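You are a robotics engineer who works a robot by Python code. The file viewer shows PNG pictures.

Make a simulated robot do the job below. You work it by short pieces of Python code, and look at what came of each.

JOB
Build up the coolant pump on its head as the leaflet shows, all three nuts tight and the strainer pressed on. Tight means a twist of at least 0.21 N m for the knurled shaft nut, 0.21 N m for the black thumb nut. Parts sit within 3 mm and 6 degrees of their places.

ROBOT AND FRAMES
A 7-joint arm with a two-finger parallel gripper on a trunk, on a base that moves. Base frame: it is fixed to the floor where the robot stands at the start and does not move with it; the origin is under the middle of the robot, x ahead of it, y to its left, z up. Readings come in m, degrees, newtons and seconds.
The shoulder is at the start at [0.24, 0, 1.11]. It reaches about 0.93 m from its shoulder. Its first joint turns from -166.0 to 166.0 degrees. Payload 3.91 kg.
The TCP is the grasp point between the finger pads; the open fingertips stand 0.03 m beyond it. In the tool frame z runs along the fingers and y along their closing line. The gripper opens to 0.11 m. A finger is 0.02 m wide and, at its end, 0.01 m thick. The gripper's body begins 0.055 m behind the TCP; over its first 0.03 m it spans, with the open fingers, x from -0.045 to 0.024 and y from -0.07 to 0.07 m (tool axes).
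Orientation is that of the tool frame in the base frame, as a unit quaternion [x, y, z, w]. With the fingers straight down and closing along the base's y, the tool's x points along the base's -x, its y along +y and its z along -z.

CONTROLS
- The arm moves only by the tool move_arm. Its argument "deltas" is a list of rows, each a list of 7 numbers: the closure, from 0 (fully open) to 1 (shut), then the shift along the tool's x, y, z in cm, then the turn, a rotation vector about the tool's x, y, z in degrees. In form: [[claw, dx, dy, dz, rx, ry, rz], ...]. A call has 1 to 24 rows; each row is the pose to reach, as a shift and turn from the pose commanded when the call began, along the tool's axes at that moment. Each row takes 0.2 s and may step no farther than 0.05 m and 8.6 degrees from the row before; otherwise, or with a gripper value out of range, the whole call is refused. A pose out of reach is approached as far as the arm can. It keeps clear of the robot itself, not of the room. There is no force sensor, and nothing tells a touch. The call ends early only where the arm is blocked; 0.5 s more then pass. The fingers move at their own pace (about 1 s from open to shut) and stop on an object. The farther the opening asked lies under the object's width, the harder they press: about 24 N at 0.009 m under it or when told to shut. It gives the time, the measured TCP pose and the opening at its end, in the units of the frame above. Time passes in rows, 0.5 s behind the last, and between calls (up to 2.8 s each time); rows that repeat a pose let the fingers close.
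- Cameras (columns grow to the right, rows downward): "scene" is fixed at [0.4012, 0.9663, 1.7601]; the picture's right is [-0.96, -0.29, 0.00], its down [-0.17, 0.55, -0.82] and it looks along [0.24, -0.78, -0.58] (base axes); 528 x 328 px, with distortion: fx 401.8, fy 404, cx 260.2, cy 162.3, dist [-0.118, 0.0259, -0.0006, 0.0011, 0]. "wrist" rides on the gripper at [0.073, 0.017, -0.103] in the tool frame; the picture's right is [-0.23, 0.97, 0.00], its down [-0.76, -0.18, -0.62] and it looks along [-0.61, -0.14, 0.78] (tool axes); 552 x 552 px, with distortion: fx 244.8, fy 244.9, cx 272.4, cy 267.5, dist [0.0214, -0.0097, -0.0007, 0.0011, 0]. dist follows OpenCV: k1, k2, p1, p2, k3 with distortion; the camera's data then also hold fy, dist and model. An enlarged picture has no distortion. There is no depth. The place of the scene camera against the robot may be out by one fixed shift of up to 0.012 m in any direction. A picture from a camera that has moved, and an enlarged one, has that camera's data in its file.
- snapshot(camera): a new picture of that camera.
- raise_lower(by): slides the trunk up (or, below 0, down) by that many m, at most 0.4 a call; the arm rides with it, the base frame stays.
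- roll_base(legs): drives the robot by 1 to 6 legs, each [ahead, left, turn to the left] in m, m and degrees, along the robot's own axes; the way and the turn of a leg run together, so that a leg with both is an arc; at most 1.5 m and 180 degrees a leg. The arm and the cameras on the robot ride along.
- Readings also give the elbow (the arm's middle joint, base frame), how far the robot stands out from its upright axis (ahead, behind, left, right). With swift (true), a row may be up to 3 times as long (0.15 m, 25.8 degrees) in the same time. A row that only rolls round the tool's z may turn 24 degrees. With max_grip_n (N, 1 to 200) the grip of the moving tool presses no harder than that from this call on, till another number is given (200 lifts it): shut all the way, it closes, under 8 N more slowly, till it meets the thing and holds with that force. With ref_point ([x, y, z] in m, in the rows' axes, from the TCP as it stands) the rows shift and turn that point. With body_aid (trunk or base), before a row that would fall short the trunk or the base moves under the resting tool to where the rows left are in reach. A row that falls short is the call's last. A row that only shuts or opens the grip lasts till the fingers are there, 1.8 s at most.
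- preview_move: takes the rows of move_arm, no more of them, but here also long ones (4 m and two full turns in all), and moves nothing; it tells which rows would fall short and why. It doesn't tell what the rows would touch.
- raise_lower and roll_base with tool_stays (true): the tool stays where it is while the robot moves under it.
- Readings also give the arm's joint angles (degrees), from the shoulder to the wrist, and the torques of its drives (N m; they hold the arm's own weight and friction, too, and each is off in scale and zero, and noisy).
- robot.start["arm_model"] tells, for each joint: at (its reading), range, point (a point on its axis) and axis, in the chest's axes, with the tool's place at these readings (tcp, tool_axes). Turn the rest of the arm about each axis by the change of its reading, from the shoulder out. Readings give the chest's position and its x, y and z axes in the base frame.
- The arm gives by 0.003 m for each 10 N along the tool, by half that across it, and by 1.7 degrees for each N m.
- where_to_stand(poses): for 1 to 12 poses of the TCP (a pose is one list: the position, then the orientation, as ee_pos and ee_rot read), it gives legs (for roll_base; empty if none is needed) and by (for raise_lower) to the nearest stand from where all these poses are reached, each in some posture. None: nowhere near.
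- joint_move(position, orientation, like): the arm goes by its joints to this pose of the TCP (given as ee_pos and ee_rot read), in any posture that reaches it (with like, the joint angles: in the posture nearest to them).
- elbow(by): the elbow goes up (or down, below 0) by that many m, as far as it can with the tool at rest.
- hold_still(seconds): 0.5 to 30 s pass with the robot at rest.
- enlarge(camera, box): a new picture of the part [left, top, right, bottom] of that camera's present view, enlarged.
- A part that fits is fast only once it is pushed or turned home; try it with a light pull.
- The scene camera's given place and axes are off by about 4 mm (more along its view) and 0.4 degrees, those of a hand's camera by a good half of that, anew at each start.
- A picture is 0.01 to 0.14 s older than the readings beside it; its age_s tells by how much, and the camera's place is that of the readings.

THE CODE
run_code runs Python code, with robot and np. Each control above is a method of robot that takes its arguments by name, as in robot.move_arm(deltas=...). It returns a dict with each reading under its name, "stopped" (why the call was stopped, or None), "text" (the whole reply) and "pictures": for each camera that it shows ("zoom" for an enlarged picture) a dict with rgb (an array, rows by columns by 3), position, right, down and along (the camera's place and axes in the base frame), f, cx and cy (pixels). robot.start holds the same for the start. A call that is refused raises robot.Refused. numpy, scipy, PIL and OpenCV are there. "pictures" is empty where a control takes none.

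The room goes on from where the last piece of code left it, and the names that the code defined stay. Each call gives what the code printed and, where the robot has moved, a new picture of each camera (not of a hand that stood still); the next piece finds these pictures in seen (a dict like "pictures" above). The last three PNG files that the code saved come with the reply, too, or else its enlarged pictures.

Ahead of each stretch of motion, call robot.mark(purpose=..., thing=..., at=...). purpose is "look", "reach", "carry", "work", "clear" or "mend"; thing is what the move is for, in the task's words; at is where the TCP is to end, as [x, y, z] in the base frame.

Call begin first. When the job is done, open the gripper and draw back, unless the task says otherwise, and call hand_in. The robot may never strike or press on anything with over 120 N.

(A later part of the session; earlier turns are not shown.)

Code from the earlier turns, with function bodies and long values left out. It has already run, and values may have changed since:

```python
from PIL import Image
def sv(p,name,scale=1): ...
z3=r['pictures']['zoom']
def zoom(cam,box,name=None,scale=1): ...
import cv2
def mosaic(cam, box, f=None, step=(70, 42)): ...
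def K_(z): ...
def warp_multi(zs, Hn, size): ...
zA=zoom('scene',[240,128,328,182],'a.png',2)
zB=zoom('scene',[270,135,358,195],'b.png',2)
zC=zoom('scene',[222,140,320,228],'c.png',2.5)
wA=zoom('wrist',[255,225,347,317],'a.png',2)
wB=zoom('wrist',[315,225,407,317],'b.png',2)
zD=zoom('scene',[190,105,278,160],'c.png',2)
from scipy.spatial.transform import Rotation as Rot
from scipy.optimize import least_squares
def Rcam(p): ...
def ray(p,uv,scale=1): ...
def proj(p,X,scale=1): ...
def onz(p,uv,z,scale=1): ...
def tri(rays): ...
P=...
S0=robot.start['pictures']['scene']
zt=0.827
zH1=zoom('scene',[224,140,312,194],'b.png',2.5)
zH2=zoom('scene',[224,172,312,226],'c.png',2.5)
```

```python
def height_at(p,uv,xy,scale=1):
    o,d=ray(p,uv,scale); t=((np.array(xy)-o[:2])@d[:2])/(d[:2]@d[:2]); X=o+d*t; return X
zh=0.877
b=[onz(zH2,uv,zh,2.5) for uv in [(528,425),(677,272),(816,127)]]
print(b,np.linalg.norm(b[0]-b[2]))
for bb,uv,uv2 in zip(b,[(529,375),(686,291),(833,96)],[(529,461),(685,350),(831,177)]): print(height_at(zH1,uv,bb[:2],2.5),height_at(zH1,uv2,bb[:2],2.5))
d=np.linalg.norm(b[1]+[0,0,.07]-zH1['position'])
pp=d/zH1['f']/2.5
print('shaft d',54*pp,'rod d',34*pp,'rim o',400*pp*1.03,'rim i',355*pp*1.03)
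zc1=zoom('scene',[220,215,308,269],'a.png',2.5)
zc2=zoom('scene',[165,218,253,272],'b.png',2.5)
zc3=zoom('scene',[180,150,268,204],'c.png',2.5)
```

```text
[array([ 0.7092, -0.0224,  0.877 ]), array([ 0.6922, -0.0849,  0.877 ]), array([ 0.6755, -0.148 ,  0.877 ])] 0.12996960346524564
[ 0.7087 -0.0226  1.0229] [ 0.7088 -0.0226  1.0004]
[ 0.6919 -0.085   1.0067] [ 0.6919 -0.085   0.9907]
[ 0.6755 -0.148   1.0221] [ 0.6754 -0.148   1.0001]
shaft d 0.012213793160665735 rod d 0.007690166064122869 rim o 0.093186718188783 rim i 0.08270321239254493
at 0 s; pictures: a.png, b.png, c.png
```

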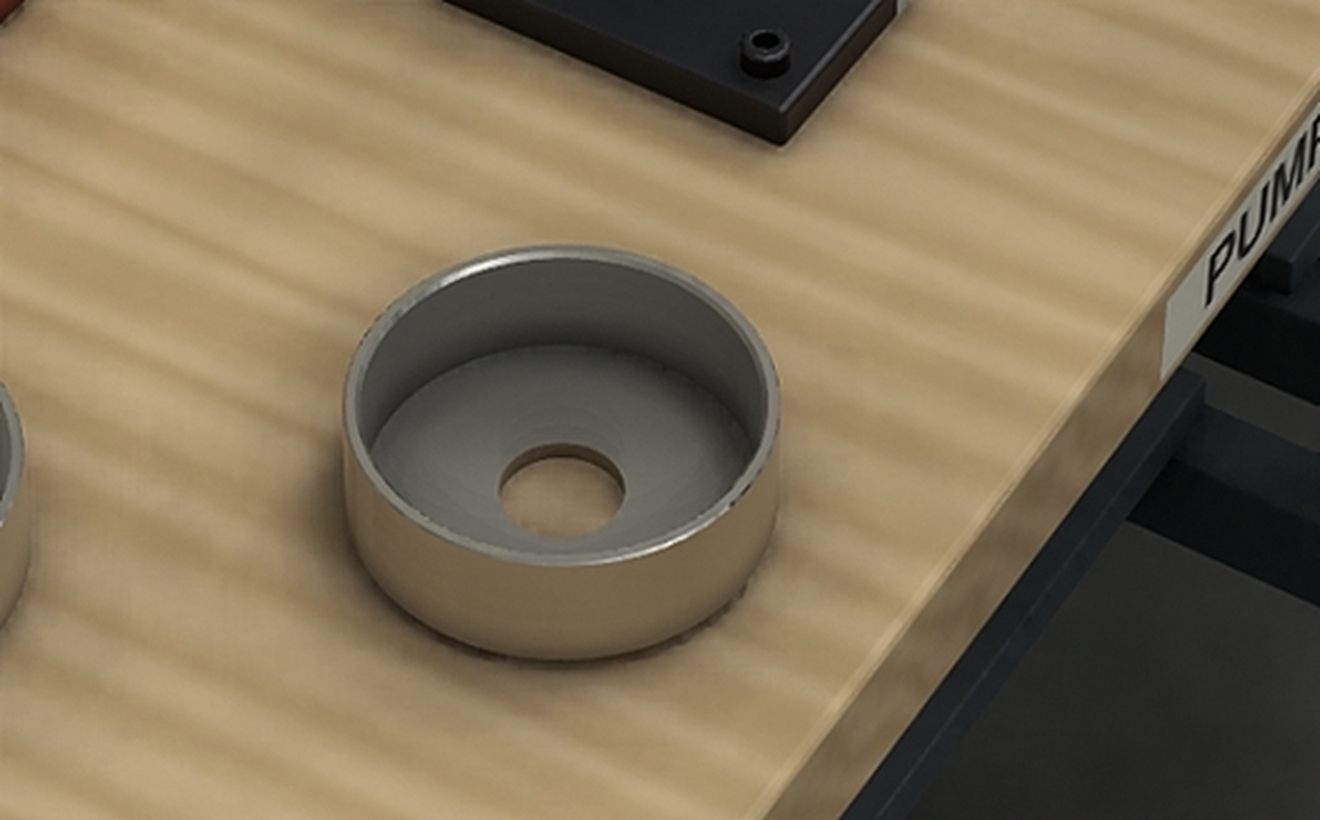

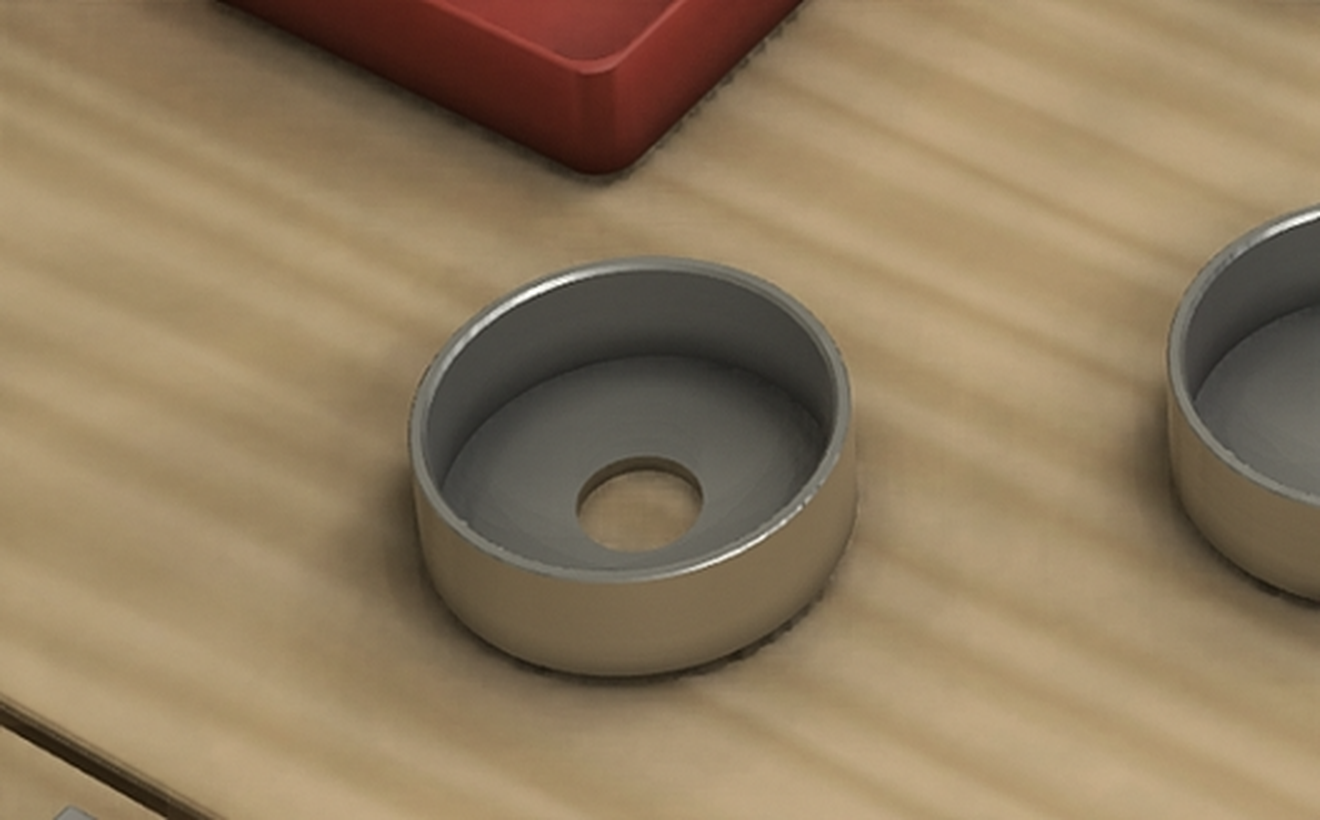

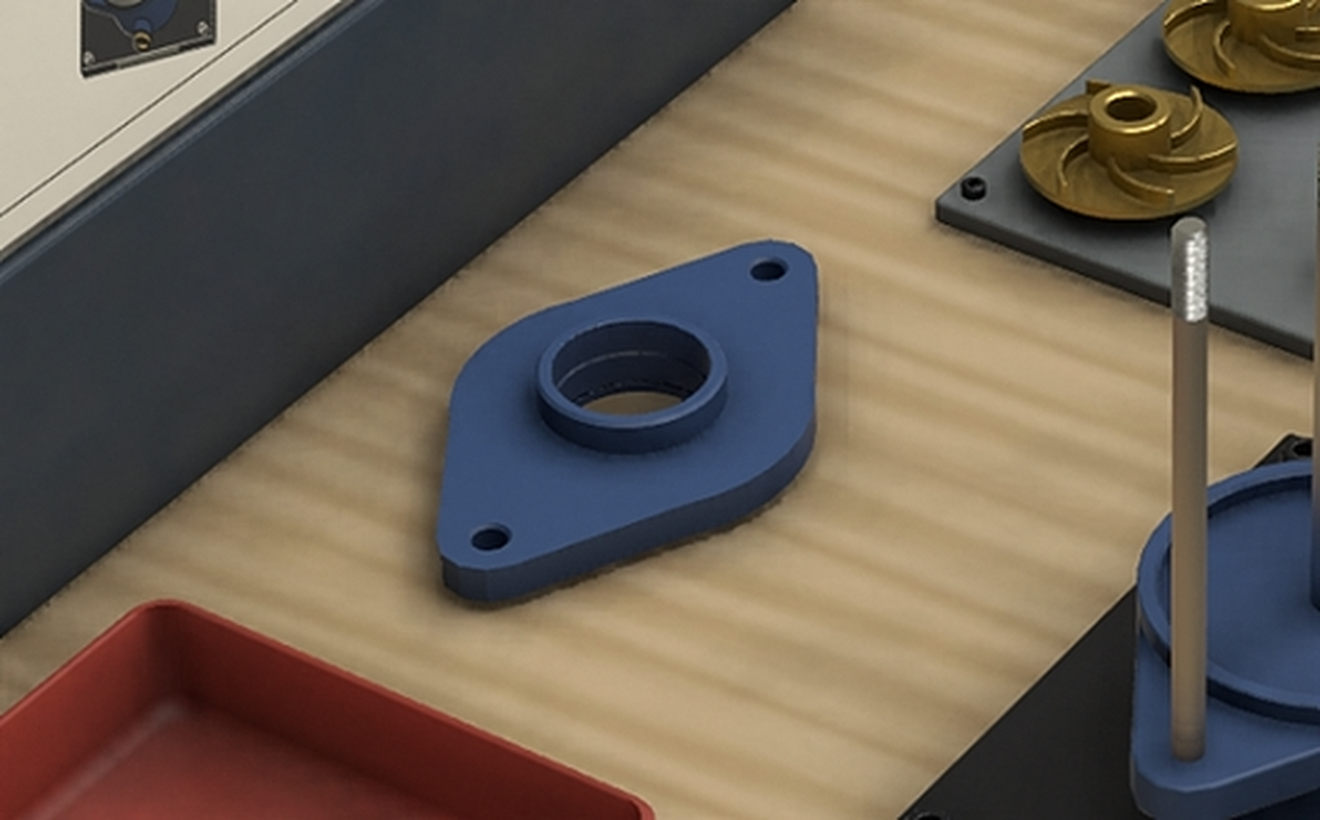

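```python
def circ_from(p,uvs,z,scale=1):
    X=np.array([onz(p,uv,z,scale) for uv in uvs])[:,:2]
    A=np.c_[2*X,np.ones(len(X))]; s=np.linalg.lstsq(A,(X**2).sum(1),rcond=None)[0]
    return s[:2],2*np.sqrt(s[2]+s[0]**2+s[1]**2)
def circle(c,r,n=72,axis=(0,0,1),a0=0,a1=360):
    a=np.radians(np.linspace(a0,a1,n)); ax=np.array(axis,float); ax/=np.linalg.norm(ax)
    u=np.array([1,0,0.])-ax*ax[0]; u/=np.linalg.norm(u); v=np.cross(ax,u)
    return np.array(c)+r*(np.outer(np.cos(a),u)+np.outer(np.sin(a),v))
def overlay(p,curves,name,scale=2,gamma=1.0,crop=None,dots=False):
    im=cv2.resize(p['rgb'],None,fx=scale,fy=scale,interpolation=cv2.INTER_CUBIC)
    if gamma!=1: im=(255*(im/255.)**gamma).astype(np.uint8)
    im=np.ascontiguousarray(im)
    cols=[(255,0,0),(0,255,0),(0,200,255),(255,255,0),(255,0,255)]
    for i,c in enumerate(curves):
        uv=proj(p,c,scale)
        if np.abs(uv).max()>2e4: continue
        if dots or len(uv)==1:
            for q in uv: cv2.circle(im,tuple(int(x) for x in np.round(q*16)),20,cols[i%5],-1,cv2.LINE_AA,4)
        else: cv2.polylines(im,[np.round(uv*16).astype(np.int32)],False,cols[i%5],1,cv2.LINE_AA,4)
    if crop: im=im[crop[1]:crop[3],crop[0]:crop[2]]
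    Image.fromarray(im).save(name)
print('cup top',circ_from(zc1,[(343,405),(781,405),(560,244),(560,567)],0.855,2.5))
print('cup inner',circ_from(zc1,[(358,405),(766,405),(560,256),(560,554)],0.855,2.5))
print('cup hole',circ_from(zc1,[(499,490),(625,490),(561,443),(561,536)],0.831,2.5))
print('cover boss',circ_from(zc3,[(538,372),(727,372),(632,313),(632,431)],0.849,2.5))
print('cover hole',circ_from(zc3,[(551,372),(713,372),(632,321),(632,420)],0.849,2.5))
c,dd=circ_from(zc1,[(343,405),(781,405),(560,244),(560,567)],0.855,2.5)
overlay(zc1,[circle([*c,0.855],dd/2),circle([*c,0.827],dd/2),circle([*c,0.830],dd/2),circle([*c,0.831],0.012)],'a.png',2.5)
for k,p,uvs,z in [('imp disc',wA,[(165,335),(491,330),(335,195),(322,471)],0.835),('hub',wA,[(268,382),(390,382),(329,330),(329,434)],0.851),('bore',wA,[(293,382),(364,382),(329,352),(329,412)],0.851),
 ('knurl',wA,[(601,558),(751,558),(677,500),(675,618)],0.851),('kbore',wA,[(640,563),(713,563),(677,533),(677,591)],0.851),
 ('tn',wA,[(230,683),(386,683),(308,626),(306,742)],0.851),('tnbore',wA,[(284,686),(332,686),(308,668),(308,703)],0.851),
 ('white',wA,[(321,871),(426,871),(373,834),(373,908)],0.848),('wbore',wA,[(342,871),(404,871),(373,850),(373,892)],0.848),
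 ('washer',wA,[(578,725),(689,725),(634,679),(632,767)],0.846),('wabore',wA,[(608,725),(658,725),(634,707),(632,744)],0.846),
 ('cu',wB,[(560,745),(707,733),(640,683),(625,793)],0.846),('cubore',wB,[(599,745),(668,738),(638,716),(630,767)],0.846),
 ('str',wB,[(540,570),(858,505),(720,412),(670,654)],0.866)]:
    print(k,circ_from(p,uvs,z,2))
```

```text
cup top (array([0.6643, 0.1412]), np.float64(0.09021318659543351))
cup inner (array([0.6643, 0.1413]), np.float64(0.08363596403529193))
cup hole (array([0.6638, 0.1432]), np.float64(0.026025942803993063))
cover boss (array([ 0.8975, -0.1534]), np.float64(0.049025890183238684))
cover hole (array([ 0.8978, -0.1539]), np.float64(0.04159005532528181))
imp disc (array([ 0.5244, -0.4225]), np.float64(0.06162289237886564))
hub (array([ 0.523 , -0.4225]), np.float64(0.022740163813027424))
bore (array([ 0.5228, -0.4226]), np.float64(0.013173126873348677))
knurl (array([ 0.5788, -0.3667]), np.float64(0.02887351979101028))
kbore (array([ 0.5794, -0.3666]), np.float64(0.014151263918772175))
tn (array([ 0.5941, -0.4415]), np.float64(0.030707966234145942))
tnbore (array([ 0.5943, -0.4415]), np.float64(0.009363520430319253))
white (array([ 0.6512, -0.4395]), np.float64(0.021992931858513958))
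wbore (array([ 0.6511, -0.4396]), np.float64(0.012736004678147608))
washer (array([ 0.6236, -0.3805]), np.float64(0.023278202852275522))
wabore (array([ 0.6242, -0.3808]), np.float64(0.010114954621602992))
cu (array([ 0.6605, -0.2402]), np.float64(0.029865307883243482))
cubore (array([ 0.6614, -0.2402]), np.float64(0.013912407115150249))
str (array([ 0.591 , -0.2352]), np.float64(0.05661111246122656))
at 0 s; pictures: a.png
```

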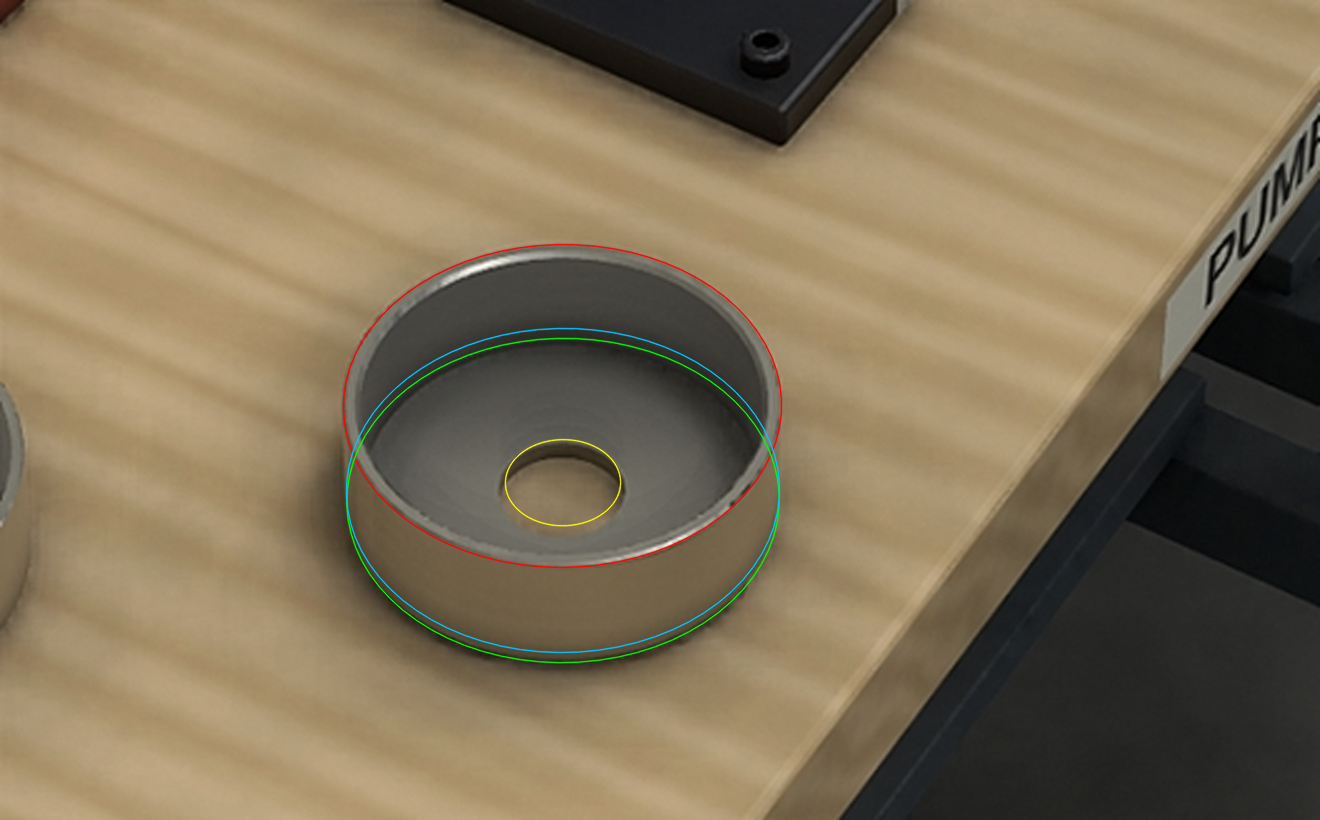

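```python
wF1=zoom('wrist',[355,175,505,325],'a.png',2)
wF2=zoom('wrist',[70,215,220,365],'b.png',2)
```

```text
at 0 s; pictures: a.png, b.png
```

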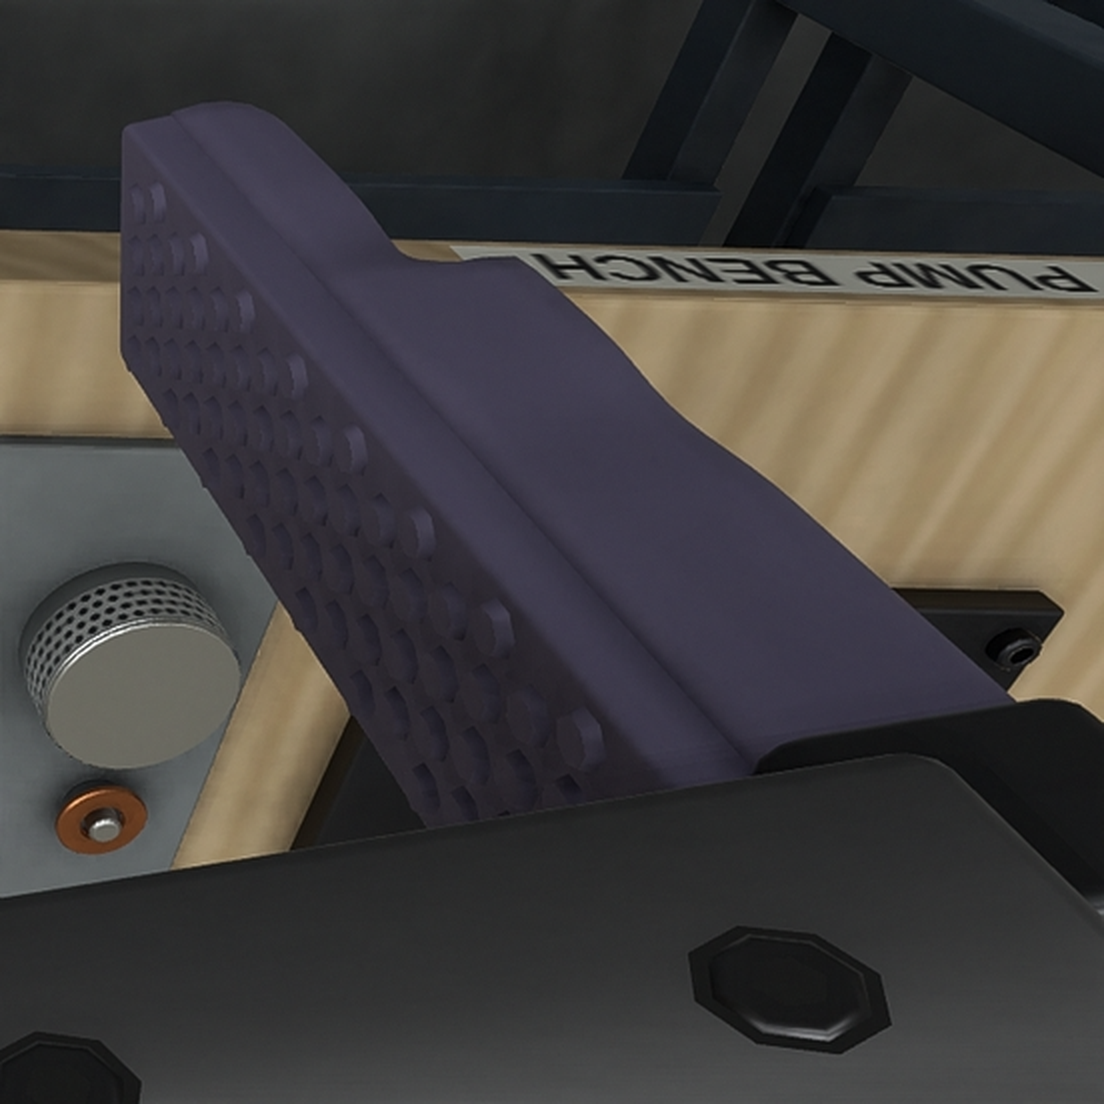

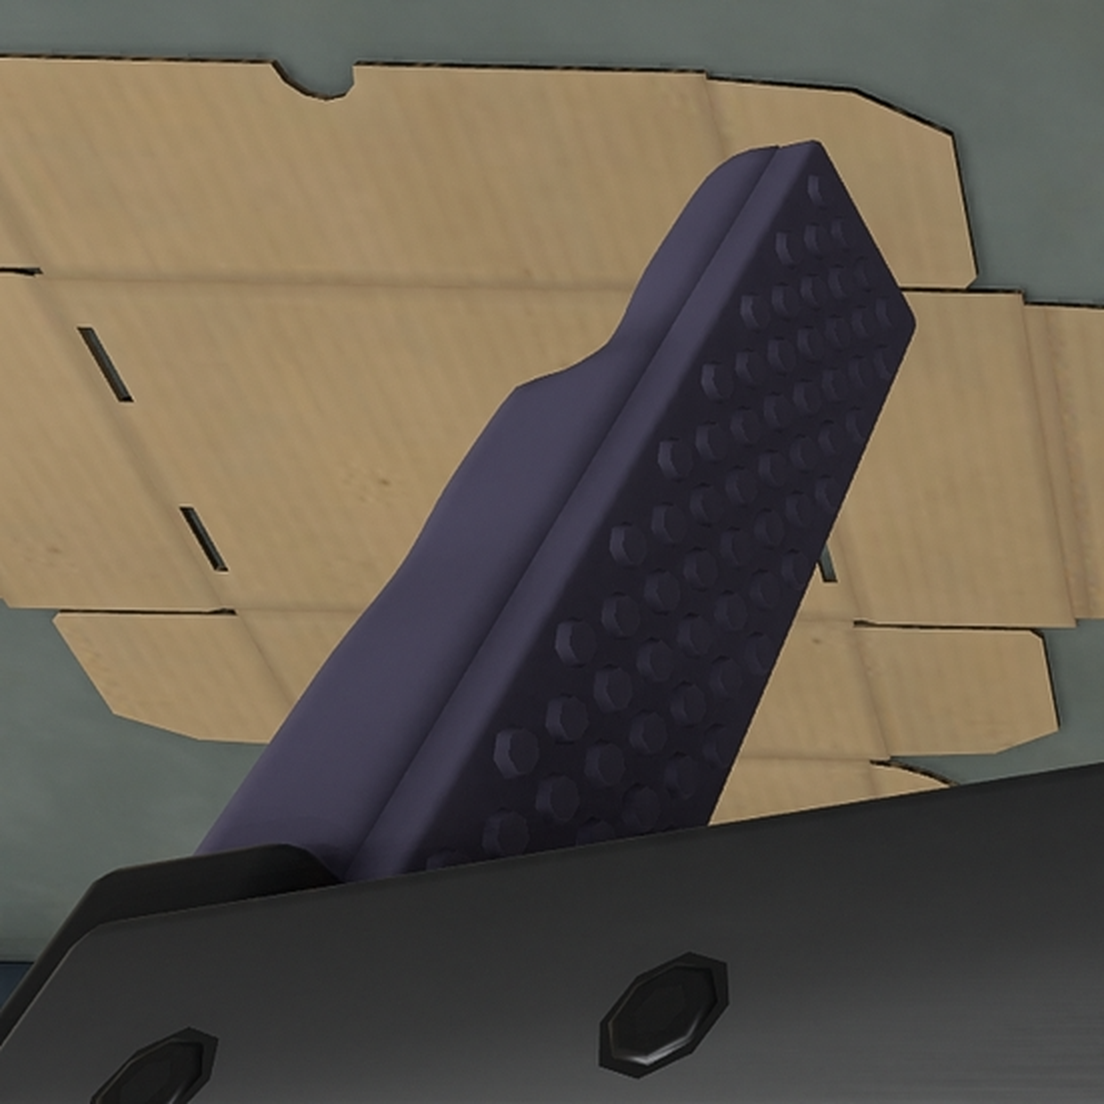

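```python
st=robot.start
def pose(r): return np.array(r['ee_pos'],float),Rot.from_quat(r['ee_rot']).as_matrix()
p0,R0=pose(st)
def ray_tool(p,uv,r,scale=1):
    pp,RR=pose(r); o,d=ray(p,uv,scale); return RR.T@(o-pp),RR.T@d
def onplane(od,ax,val):
    o,d=od; return o+d*(val-o[ax])/d[ax]
print('cam in tool',R0.T@(wF1['position']-p0),'\n',R0.T@Rcam(wF1))
for uv in [(123,128),(121,355),(420,820),(672,785)]: print('R',onplane(ray_tool(wF1,uv,st,2),1,0.055))
for uv in [(818,141),(916,325),(708,825),(395,872)]: print('L',onplane(ray_tool(wF2,uv,st,2),1,-0.055))
for uv in [(123,128),(173,113),(230,101),(275,118),(345,180),(410,258),(520,258),(600,330),(670,405),(760,470),(1005,700),(740,758)]: print('R prof',onplane(ray_tool(wF1,uv,st,2),0,0.010))
```

```text
cam in tool [ 0.0733  0.0171 -0.1019] 
 [[-0.2275 -0.7618 -0.6066]
 [ 0.9738 -0.1765 -0.1435]
 [ 0.0023 -0.6233  0.782 ]]
R [0.0143 0.055  0.0215]
R [-0.0037  0.055   0.0211]
R [-0.0036  0.055  -0.0306]
R [ 0.0153  0.055  -0.0484]
L [ 0.0104 -0.055   0.0282]
L [-0.0091 -0.055   0.0282]
L [-0.0092 -0.055  -0.0269]
L [ 0.011  -0.055  -0.0451]
R prof [0.01   0.0578 0.0304]
R prof [0.01   0.0616 0.0312]
R prof [0.01   0.0657 0.0311]
R prof [0.01   0.0674 0.0268]
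R prof [0.01   0.0679 0.0155]
R prof [0.01   0.0672 0.0038]
R prof [0.01   0.0726 0.0013]
R prof [ 0.01    0.0727 -0.0081]
R prof [ 0.01    0.0722 -0.0164]
R prof [ 0.01    0.0729 -0.0232]
R prof [ 0.01    0.0727 -0.0416]
R prof [ 0.01    0.0617 -0.0425]
at 0 s; pictures: none, as the robot has not moved
```

```python
AM=st['arm_model']; q_at=np.array(AM['at']); PT=np.array(AM['point']); AX=np.array(AM['axis']); AX/=np.linalg.norm(AX,axis=1)[:,None]
RNG=np.array(AM['range']); TCP0=np.array(AM['tcp']); TA=np.array(AM['tool_axes']).T
u_,s_,vt_=np.linalg.svd(TA); TA=u_@vt_
def fk(q,jac=False):
    R=np.eye(3);t=np.zeros(3);ps=[];ax=[]
    for i in range(7):
        ps.append(R@PT[i]+t);ax.append(R@AX[i])
        Ri=Rot.from_rotvec(AX[i]*np.radians(q[i]-q_at[i])).as_matrix()
        t=t+R@(PT[i]-Ri@PT[i]);R=R@Ri
    p=R@TCP0+t
    if jac:
        J=np.array([np.r_[np.cross(a,p-c),a] for a,c in zip(ax,ps)]).T
        return p,R@TA,np.array(ps),J
    return p,R@TA,np.array(ps)
print(fk(np.zeros(7)))
def Rz(a): return Rot.from_euler('z',a,degrees=True).as_matrix()
def toolR(yaw,tilt=0):
    # yaw: heading of the tool's +x (camera side) ; tilt>0: body leans to the tool's -x side (camera side up, above the fingertips)
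    R=Rz(yaw)@np.diag([1,-1,-1.])
    return R@Rot.from_euler('y',tilt,degrees=True).as_matrix()
print(toolR(180),toolR(0,29))
def ik(p,R,q0,chest=(0.14,0,1.11),head=0,w=0.02):
    pc=Rz(-head)@(np.array(p)-np.array(chest)); Rc=Rz(-head)@R
    mid=RNG.mean(1);hw=(RNG[:,1]-RNG[:,0])/2
    def f(q):
        a,b,_=fk(q); return np.r_[(a-pc)*1000,Rot.from_matrix(b@Rc.T).as_rotvec()*300,w*10*((q-mid)/hw)**4]
    s=least_squares(f,np.clip(q0,RNG[:,0]+.1,RNG[:,1]-.1),bounds=(RNG[:,0],RNG[:,1]),max_nfev=200)
    return s.x,np.linalg.norm(s.fun[:6])
for yaw,tilt in [(180,0),(165,0),(75,0),(-105,0),(-15,0),(-15,29)]:
    R=toolR(yaw,tilt)
    for z in (1.06,0.90):
        q,e=ik(np.array([0.692,-0.085,z])-R[:,2]*0.03,R,np.array([-20,100,60,100,60,90,0]),chest=(0.22,-0.05,1.14),head=-10)
        print(yaw,tilt,z,np.round(q),round(e,2),fk(q)[2][3])
```

```text
(array([ 0.1  ,  0.   , -0.925]), array([[-1.,  0.,  0.],
       [ 0.,  1., -0.],
       [-0., -0., -1.]]), array([[ 0.1   ,  0.    ,  0.1   ],
       [ 0.1   ,  0.    ,  0.    ],
       [ 0.1   ,  0.    , -0.108 ],
       [ 0.1353,  0.    , -0.36  ],
       [ 0.1   ,  0.    , -0.4752],
       [ 0.1   ,  0.    , -0.72  ],
       [ 0.1   , -0.    , -0.79  ]]))
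[[-1.  0.  0.]
 [ 0.  1.  0.]
 [ 0.  0. -1.]] [[ 0.8746  0.      0.4848]
 [ 0.     -1.      0.    ]
 [ 0.4848  0.     -0.8746]]
180 0 1.06 [-72. 105.  72. 123.  68.  96. 116.] 0.0 [0.2367 0.3183 0.1039]
180 0 0.9 [-72.  95.  93. 129.  88.  84. 113.] 0.0 [0.2469 0.3291 0.0315]
165 0 1.06 [-72. 105.  72. 123.  68.  96. 130.] 0.0 [0.2379 0.3188 0.1011]
165 0 0.9 [-72.  95.  93. 129.  88.  84. 128.] 0.0 [0.2469 0.3291 0.031 ]
75 0 1.06 [ -73.  107.   73.  123.   67.   94. -139.] 0.0 [0.2328 0.3166 0.1138]
75 0 0.9 [ -72.   96.   94.  129.   88.   84. -142.] 0.0 [0.2469 0.3288 0.0339]
-105 0 1.06 [-72. 105.  72. 123.  67.  96.  41.] 0.0 [0.2359 0.318  0.106 ]
-105 0 0.9 [-72.  95.  93. 129.  88.  84.  38.] 0.0 [0.2468 0.329  0.0319]
-15 0 1.06 [-72. 105.  72. 123.  67.  96. -49.] 0.0 [0.2358 0.3181 0.1061]
-15 0 0.9 [-72.  95.  93. 129.  88.  84. -52.] 0.0 [0.2468 0.3291 0.0319]
-15 29 1.06 [-85.  96.  65. 144.  90.  83. -56.] 0.0 [0.1603 0.3524 0.0547]
-15 29 0.9 [-83.  33.  78. 147. 142. 115. -25.] 5.42 [ 0.1576  0.1976 -0.2974]
at 0 s; pictures: none, as the robot has not moved
```

```python
def look(cam,X,ref,size=None):
    # enlarged picture centred on world point X (ref: a plain picture of that camera from the present pose)
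    u,v=proj(ref,X)[0]; H,W=ref['rgb'].shape[:2]
    w,h=((size or 88),(size or 88)*328/528) if cam=='scene' else ((size or 92),(size or 92))
    x0=np.clip(u-w/2,0,W-w);y0=np.clip(v-h/2,0,H-h)
    return zoom(cam,[int(round(x0)),int(round(y0)),int(round(x0+w)),int(round(y0+h))])
def crop(p,X,half,out=800,gamma=1.0,curves=(),dots=False):
    # returns picture dict for an upsampled crop round X
    c=proj(p,X)[0]; s=out/(2*half)
    M=np.array([[s,0,out/2-0.5-s*c[0]],[0,s,out/2-0.5-s*c[1]]])
    im=cv2.warpAffine(p['rgb'],M,(out,out),flags=cv2.INTER_CUBIC)
    if gamma!=1: im=(255*(im/255.)**gamma).astype(np.uint8)
    q=dict(p); q['rgb']=im; q['f']=p['f']*s; q['cx']=p['cx']*s+M[0,2]; q['cy']=p['cy']*s+M[1,2]
    if 'fy' in p: q['fy']=p['fy']*s
    return q
def draw(p,curves,dots=False):
    im=np.ascontiguousarray(p['rgb'].copy())
    cols=[(255,0,0),(0,255,0),(0,200,255),(255,255,0),(255,0,255)]
    for i,c in enumerate(curves):
        uv=proj(p,c)
        if np.abs(uv).max()>2e4: continue
        if dots or len(uv)==1:
            for q in uv: cv2.circle(im,tuple(int(x) for x in np.round(q*16)),20,cols[i%5],-1,cv2.LINE_AA,4)
        else: cv2.polylines(im,[np.round(uv*16).astype(np.int32)],False,cols[i%5],1,cv2.LINE_AA,4)
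    return im
def side(ims,name): 
    h=max(i.shape[0] for i in ims)
    Image.fromarray(np.hstack([np.pad(i,((0,h-i.shape[0]),(0,0),(0,0))) for i in ims])).save(name)
c1=crop(zB,[0.556,-0.297,0.848],40,700,0.6); c2=crop(wB,[0.556,-0.297,0.845],55,700,0.6)
side([c1['rgb'],c2['rgb']],'a.png')
c3=crop(zH1,[0.70,-0.35,0.848],45,700,0.6); c4=crop(zH1,[0.7938,-0.3704,0.843],55,700,0.8)
side([c3['rgb'],c4['rgb']],'b.png')
```

```text
at 0 s; pictures: a.png, b.png
```

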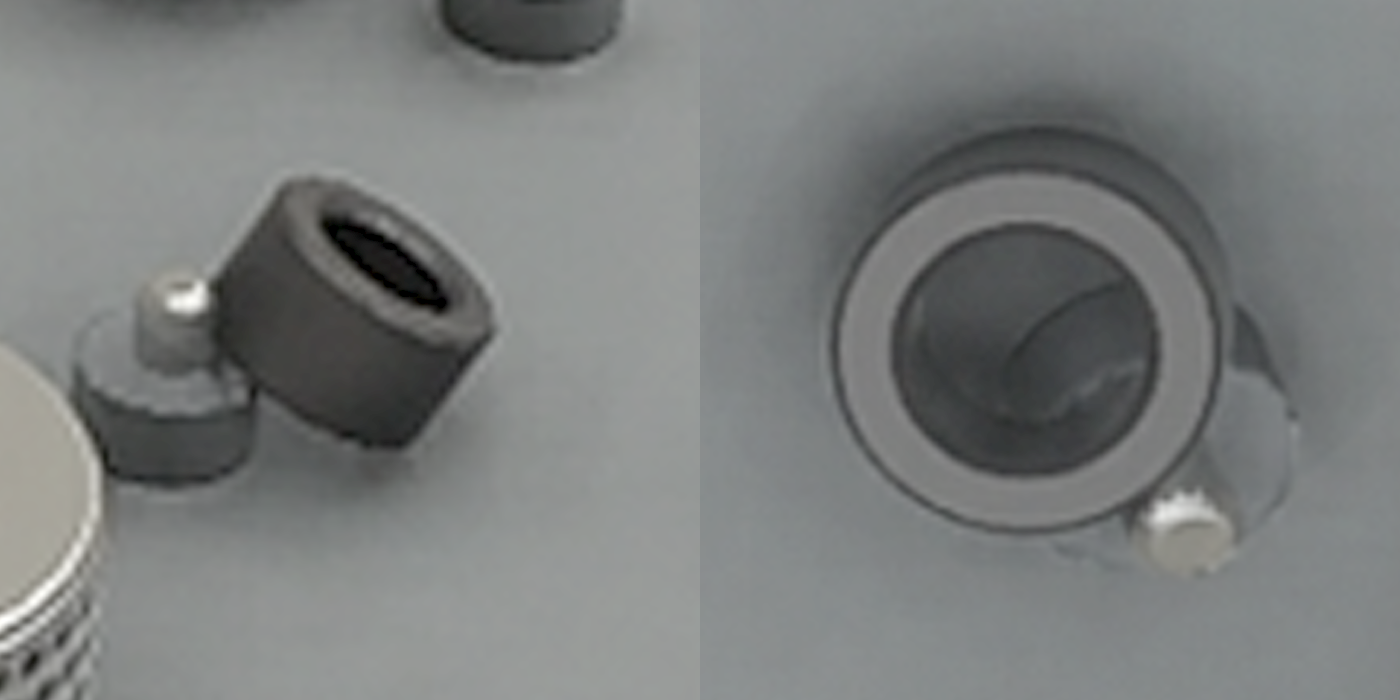

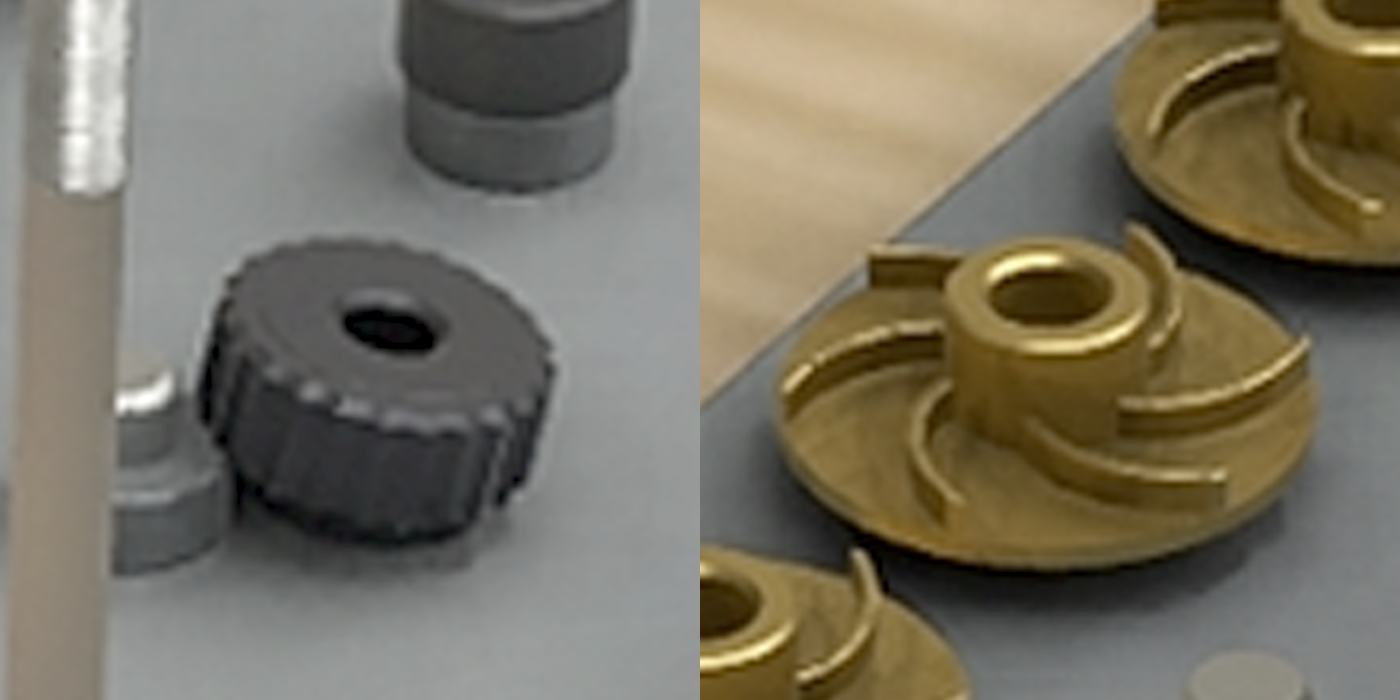

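```python
T,e1=tri([ray(c1,(386,264)),ray(c2,(326,350))]); B,e2=tri([ray(c1,(311,363)),ray(c2,(340,314))])
print(T,B,e1,e2,np.linalg.norm(T-B)); a=(T-B)/np.linalg.norm(T-B); print(a,np.degrees(np.arccos(a[2])),np.degrees(np.arctan2(a[1],a[0])))
Pg,e3=tri([ray(c1,(178,291)),ray(c2,(487,543))]); print('peg top',Pg,e3)
# impeller
c=onz(c4,(349,288),0.853); print(c)
cv=[circle(c,0.0115),circle(c,0.0063),circle(c-[0,0,0.014],0.0115),circle(c-[0,0,0.014],0.031),circle(c-[0,0,0.016],0.031),circle(c-[0,0,0.010],0.030)]
side([draw(c4,cv)],'a.png')
c5=crop(zH1,[0.7001,-0.4112,0.845],40,700,0.6); c6=crop(zB,[0.5257,-0.4234,0.843],55,700,0.8)
c=onz(c5,(350,305),0.853);
side([c5['rgb'],c6['rgb']],'b.png')
```

```text
[ 0.5524 -0.3001  0.8529] [ 0.5573 -0.2977  0.8437] [np.float64(0.0023799254931640194), np.float64(0.0023799254931639634)] [np.float64(0.0024153091731650726), np.float64(0.002415309173165155)] 0.010711925008577866
[-0.4536 -0.2319  0.8605] 30.625499398631735 -152.92188136511464
peg top [ 0.5681 -0.2918  0.8529] [np.float64(0.002045864065532615), np.float64(0.0020458640655328124)]
[ 0.793  -0.3674  0.853 ]
at 0 s; pictures: a.png, b.png
```

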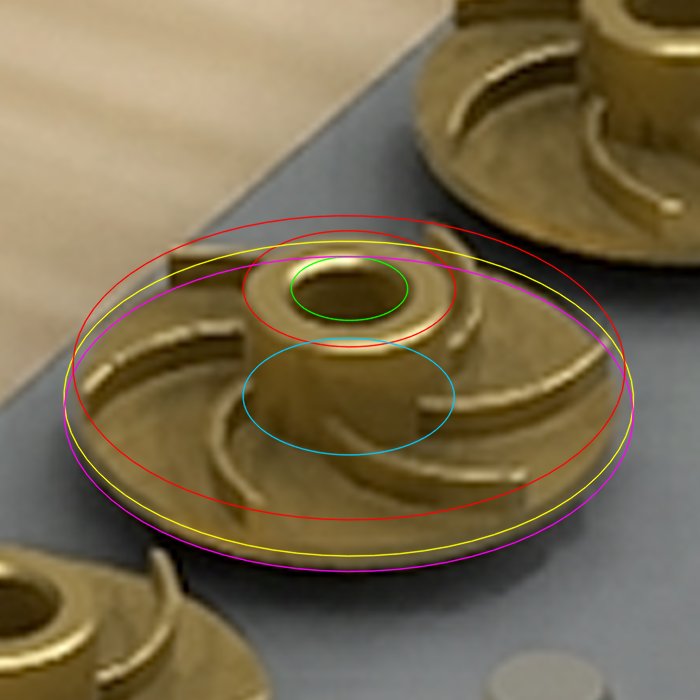

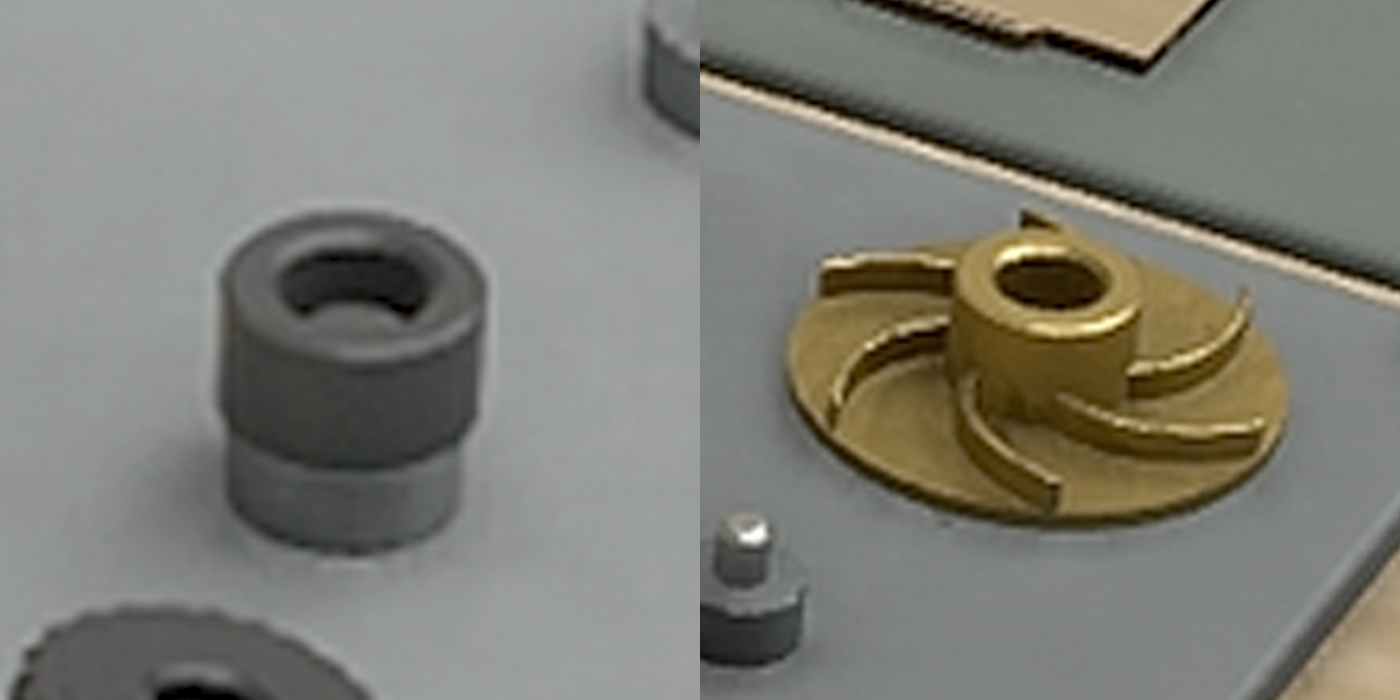

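```python
CAM_P=np.array([0.073,0.017,-0.103])
class C: pass
cmd=C(); cmd.p=np.array([0.285,-0.389,1.180]); cmd.yaw=180.; cmd.tilt=0.; cmd.roll=0.; cmd.R=toolR(180); cmd.g=0.0
last=st; LOG=[]
def TR(yaw,tilt=0,roll=0): return toolR(yaw,tilt)@Rot.from_euler('x',roll,degrees=True).as_matrix()
def G(w): return float(np.clip(1-w/0.11,0,1))
TIP=np.array([0,0,0.03])
def W(p,yaw=None,tilt=None,roll=None,g=None,v=0.2,r=0.0): return dict(p=np.array(p,float),yaw=yaw,tilt=tilt,roll=roll,g=g,v=v,r=r)
def plan(wps,ref=TIP,acc=0.35,wmax=41.):
    ref=np.array(ref,float)
    X=[np.r_[cmd.p+cmd.R@ref,cmd.yaw,cmd.tilt,cmd.roll,cmd.g]]; V=[];RR=[]
    for w in wps:
        pr=X[-1]; X.append(np.r_[w['p'],[pr[3+i] if w[k] is None else w[k] for i,k in enumerate(('yaw','tilt','roll','g'))]]);V.append(w['v']);RR.append(w['r'])
    X=np.array(X); pts=[X[0]];vs=[V[0]];cur=X[0];n=len(X)
    for i in range(1,n):
        L0=np.linalg.norm(X[i,:3]-X[i-1,:3])
        if i<n-1 and RR[i-1]>0 and L0>1e-6:
            L1=np.linalg.norm(X[i+1,:3]-X[i,:3])
            a=X[i]+(X[i-1]-X[i])*min(RR[i-1]/L0,0.5 if i>1 and RR[i-2]>0 else 0.95); b=X[i]+(X[i+1]-X[i])*min(RR[i-1]/max(L1,1e-6),0.5 if (i<n-2 and RR[i]>0) else 0.95)
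            for t in np.linspace(0,1,60)[1:]: pts.append(cur+(a-cur)*t);vs.append(V[i-1])
            for t in np.linspace(0,1,40)[1:]: pts.append((1-t)**2*a+2*t*(1-t)*X[i]+t*t*b);vs.append(V[i-1]*(1-t)+V[i]*t)
            cur=b
        else:
            for t in np.linspace(0,1,80)[1:]: pts.append(cur+(X[i]-cur)*t);vs.append(V[i-1])
            cur=X[i]
    pts=np.array(pts);vs=np.array(vs)
    Rs=np.array([TR(*x[3:6]) for x in pts]); tcp=pts[:,:3]-Rs@ref
    dl=np.maximum(np.linalg.norm(np.diff(tcp,axis=0),axis=1),np.linalg.norm(np.diff(pts[:,:3],axis=0),axis=1))
    da=np.degrees(Rot.from_matrix(np.transpose(Rs[:-1],(0,2,1))@Rs[1:]).magnitude())
    ds=np.maximum(np.maximum(dl,da*0.22/wmax),1e-7)
    vm=np.minimum(ds/np.maximum(np.maximum(dl/vs[1:],da/wmax),1e-9),0.23)
    v=np.r_[0.0,np.minimum(vm[:-1],vm[1:]),0.0]
    for i in range(len(ds)): v[i+1]=min(v[i+1],np.sqrt(v[i]**2+2*acc*ds[i]))
    for i in range(len(ds))[::-1]: v[i]=min(v[i],np.sqrt(v[i+1]**2+2*acc*ds[i]))
    t=np.r_[0,np.cumsum(2*ds/np.maximum(v[:-1]+v[1:],1e-5))]
    N=max(1,int(np.ceil(t[-1]/0.2))); tt=np.linspace(0,t[-1],N+1)[1:]
    S=np.array([np.interp(tt,t,pts[:,k]) for k in range(7)]).T
    return [(s[:3]-TR(*s[3:6])@ref,s[3:6],s[6]) for s in S]
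def to_rows(ps):
    return [[float(np.clip(g,0,1)),*map(float,100*cmd.R.T@(p-cmd.p)),*map(float,np.degrees(Rot.from_matrix(cmd.R.T@TR(*a)).as_rotvec()))] for p,a,g in ps]
def show(r):
    p,R=pose(r); e=np.degrees(Rot.from_matrix(R@cmd.R.T).as_rotvec())
    print('t',r['clock'],'tcp',p,'err mm',np.round((p-cmd.p)*1000,1),'deg',np.round(e,2),'open',r['opening'],'stopped',r['stopped'])
    print('   q',r['joint angles'],'elbow',r['elbow'],'chest z',r['chest position'][2],'tau',r['joint torques'])
def run(ps,**kw):
    global last
    n=len(ps); k=int(np.ceil(n/24)); 
    for ch in np.array_split(np.arange(n),k):
        sub=[ps[i] for i in ch]
        r=robot.move_arm(deltas=to_rows(sub),**kw); last=r; LOG.append({k:v for k,v in r.items() if k!='pictures'})
        p,a,g=sub[-1]; cmd.p=np.array(p); cmd.yaw,cmd.tilt,cmd.roll=a; cmd.R=TR(*a); cmd.g=g
        if r['stopped']:
            print('STOPPED',r['text']); show(r); raise RuntimeError('stopped')
    show(r); return r
def go(wps,ref=TIP,**kw): return run(plan(wps,ref),**kw)
def prev(wps,ref=TIP):
    ps=plan(wps,ref); n=len(ps)
    if n>24: ps=[ps[int(i)] for i in np.round(np.linspace(0,n-1,24))]
    r=robot.preview_move(deltas=to_rows(ps)); print(n,'rows:',r['text']); return r
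def grip(w,**kw): return run([(cmd.p.copy(),(cmd.yaw,cmd.tilt,cmd.roll),G(w))],**kw)
def tipnow(ref=TIP): return cmd.p+cmd.R@np.array(ref)
wp=[W([0.555,-0.299,0.96],yaw=207,g=G(0.046),r=0.05),W([0.555,-0.299,0.895],v=0.15)]
r=prev(wp); print(r.keys())
for p,a,g in plan(wp): print(p,a,round(g,2))
```

```text
13 rows: every row is in reach
dict_keys(['stopped', 'text', 'every row is in reach', 'pictures'])
[ 0.2907 -0.3871  1.176 ] [180.5685   0.       0.    ] 0.01
[ 0.3071 -0.3816  1.1644] [182.2114   0.       0.    ] 0.05
[ 0.3345 -0.3725  1.1451] [184.9534   0.       0.    ] 0.11
[ 0.3661 -0.362   1.1229] [188.1081   0.       0.    ] 0.17
[ 0.3976 -0.3515  1.1007] [191.2629   0.       0.    ] 0.24
[ 0.4292 -0.3409  1.0785] [194.4176   0.       0.    ] 0.31
[ 0.4607 -0.3304  1.0563] [197.5723   0.       0.    ] 0.38
[ 0.4923 -0.3199  1.0341] [200.7271   0.       0.    ] 0.45
[ 0.5234 -0.3095  1.0117] [203.8391   0.       0.    ] 0.51
[ 0.5455 -0.3022  0.9837] [206.0488   0.       0.    ] 0.56
[ 0.5543 -0.2992  0.953 ] [206.9292   0.       0.    ] 0.58
[ 0.555 -0.299  0.932] [207.   0.   0.] 0.58
[ 0.555 -0.299  0.925] [207.   0.   0.] 0.58
at 0 s; pictures: scene, wrist
```

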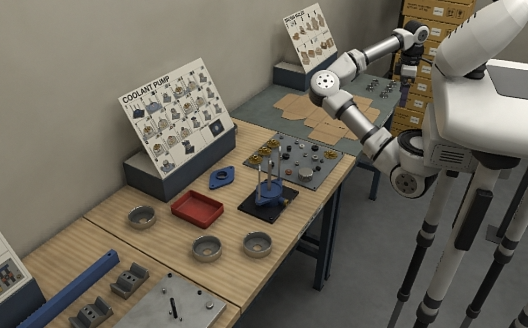

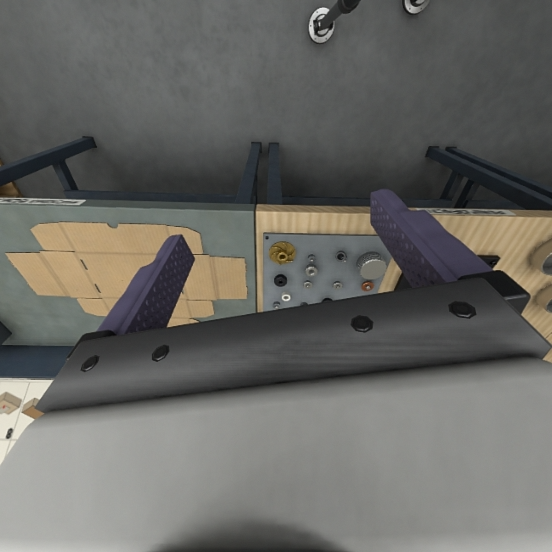

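```python
SC0=mosaic('scene',[115,110,350,275]); print(len(SC0))
def wmosaic(box=(0,0,552,330),size=92,step=76):
    zs=[]
    for y in range(box[1],box[3]-size+step,step):
        for x in range(box[0],box[2]-size+step,step):
            x=min(x,552-size); y=min(y,552-size)
            zs.append(zoom('wrist',[x,y,x+size,y+size]))
    return zs
VIEWS={}
VIEWS['start']=dict(r=st,raw=st['pictures']['wrist'],zs=wmosaic((60,170,552,390)))
def simq(ps,q=None,chest=None,head=0.):
    q=np.array(q if q is not None else last['joint angles'],float); chest=np.array(chest if chest is not None else last['chest position']); out=[]
    for p,a,g in ps:
        pc=Rz(-head)@(p-chest); Rc=Rz(-head)@TR(*a)
        for it in range(8):
            pp,RR,pts,J=fk(q,True); e=np.r_[pc-pp,Rot.from_matrix(Rc@RR.T).as_rotvec()]
            q=q+np.degrees(np.linalg.pinv(J)@e)
        out.append((q.copy(),Rz(head)@pts[3]+chest))
    return out
o=simq(plan(wp)); print(o[len(o)//2],o[-1])
```

```text
16
(array([ -3.0225,  94.7959,  68.5223, 119.2646,  74.8378, 106.1046,  43.1218]), array([ 0.5991, -0.0144,  1.1526])) (array([-14.6145,  83.6395,  82.9361, 117.4067,  92.4434,  99.1735,  50.803 ]), array([0.5957, 0.056 , 1.074 ]))
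at 0 s; pictures: 066_zoom.png, 067_zoom.png, 068_zoom.png
```

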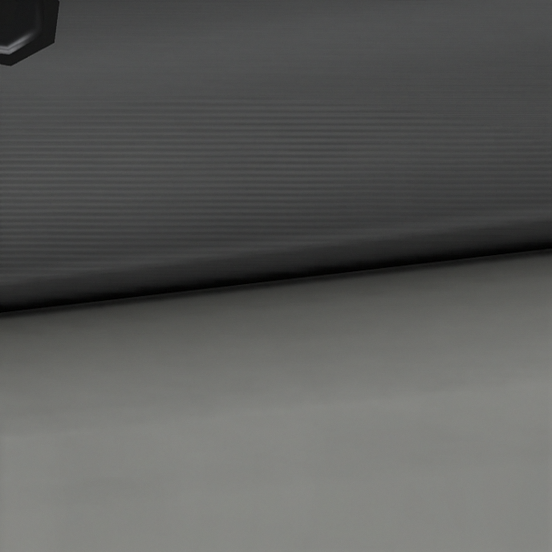

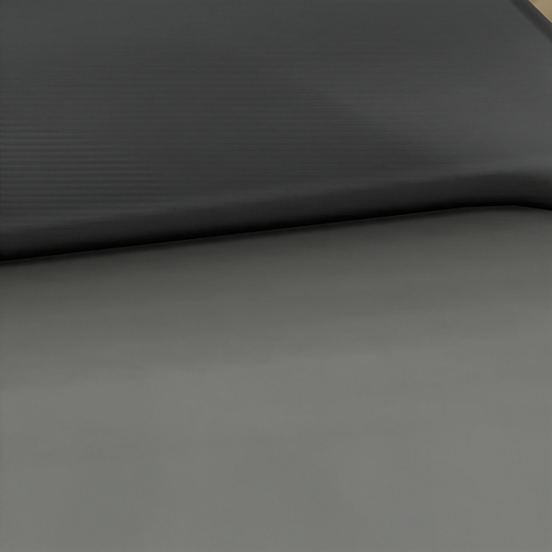

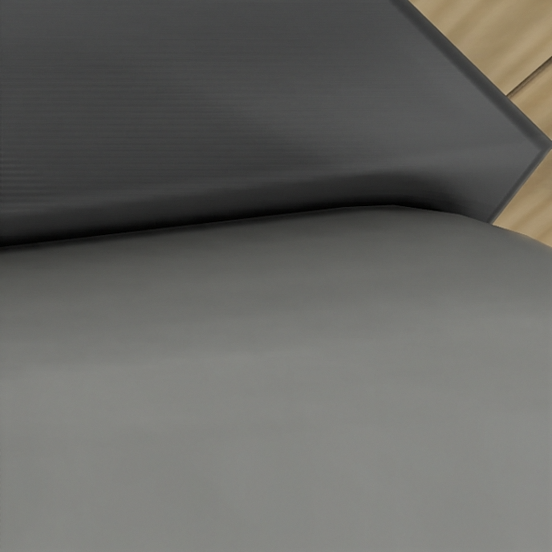

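```python
robot.mark(purpose='reach',thing='first black sleeve',at=[0.555,-0.299,0.871])
r=go(wp); print(r['text'])
def campose_tool(r):
    w=r['pictures']['wrist']; p,R=pose(r); return R.T@(w['position']-p), R.T@Rcam(w)
print(campose_tool(r))
```

```text
t 3.5 tcp [ 0.5549 -0.2995  0.9259] err mm [-0.1 -0.5  0.9] deg [-0.03  0.11 -0.18] open 0.0455 stopped None
   q [-15.3, 93.8, 89.1, 117.4, 86.2, 88.9, 51.0] elbow [0.5967, 0.0617, 1.1348] chest z 1.1092 tau [-0.23, 14.44, -10.19, -1.23, -0.01, -0.14, -0.16]
clock: 3.5
ee_pos: [0.5549, -0.2995, 0.9259]
ee_rot: [-0.232, 0.973, 0.0, -0.001]
opening: 0.0455
joint angles: [-15.3, 93.8, 89.1, 117.4, 86.2, 88.9, 51.0]
joint torques: [-0.23, 14.44, -10.19, -1.23, -0.01, -0.14, -0.16]
elbow: [0.5967, 0.0617, 1.1348]
joints allow a turn about the tool's z of: [120.0, -230.0]
trunk travel left (down, up): [-0.625, 0.057]
robot x, y, heading: [0.0022, -0.0035, -0.1]
stands out: [0.655, 0.34, 0.34, 0.36]
chest position: [0.1402, -0.0005, 1.1092]
chest axes: [[1.0, 0.0, 0.0], [0.0, 1.0, 0.0], [0.0, 0.0, 1.0]]
Traceback (most recent call last):
  File "code18", line 6, in <module>
    print(campose_tool(r))
          ~~~~~~~~~~~~^^^
  File "code18", line 5, in campose_tool
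    w=r['pictures']['wrist']; p,R=pose(r); return R.T@(w['position']-p), R.T@Rcam(w)
      ~~~~~~~~~~~~~^^^^^^^^^
KeyError: 'wrist'
at 3 s; pictures: scene, wrist
```

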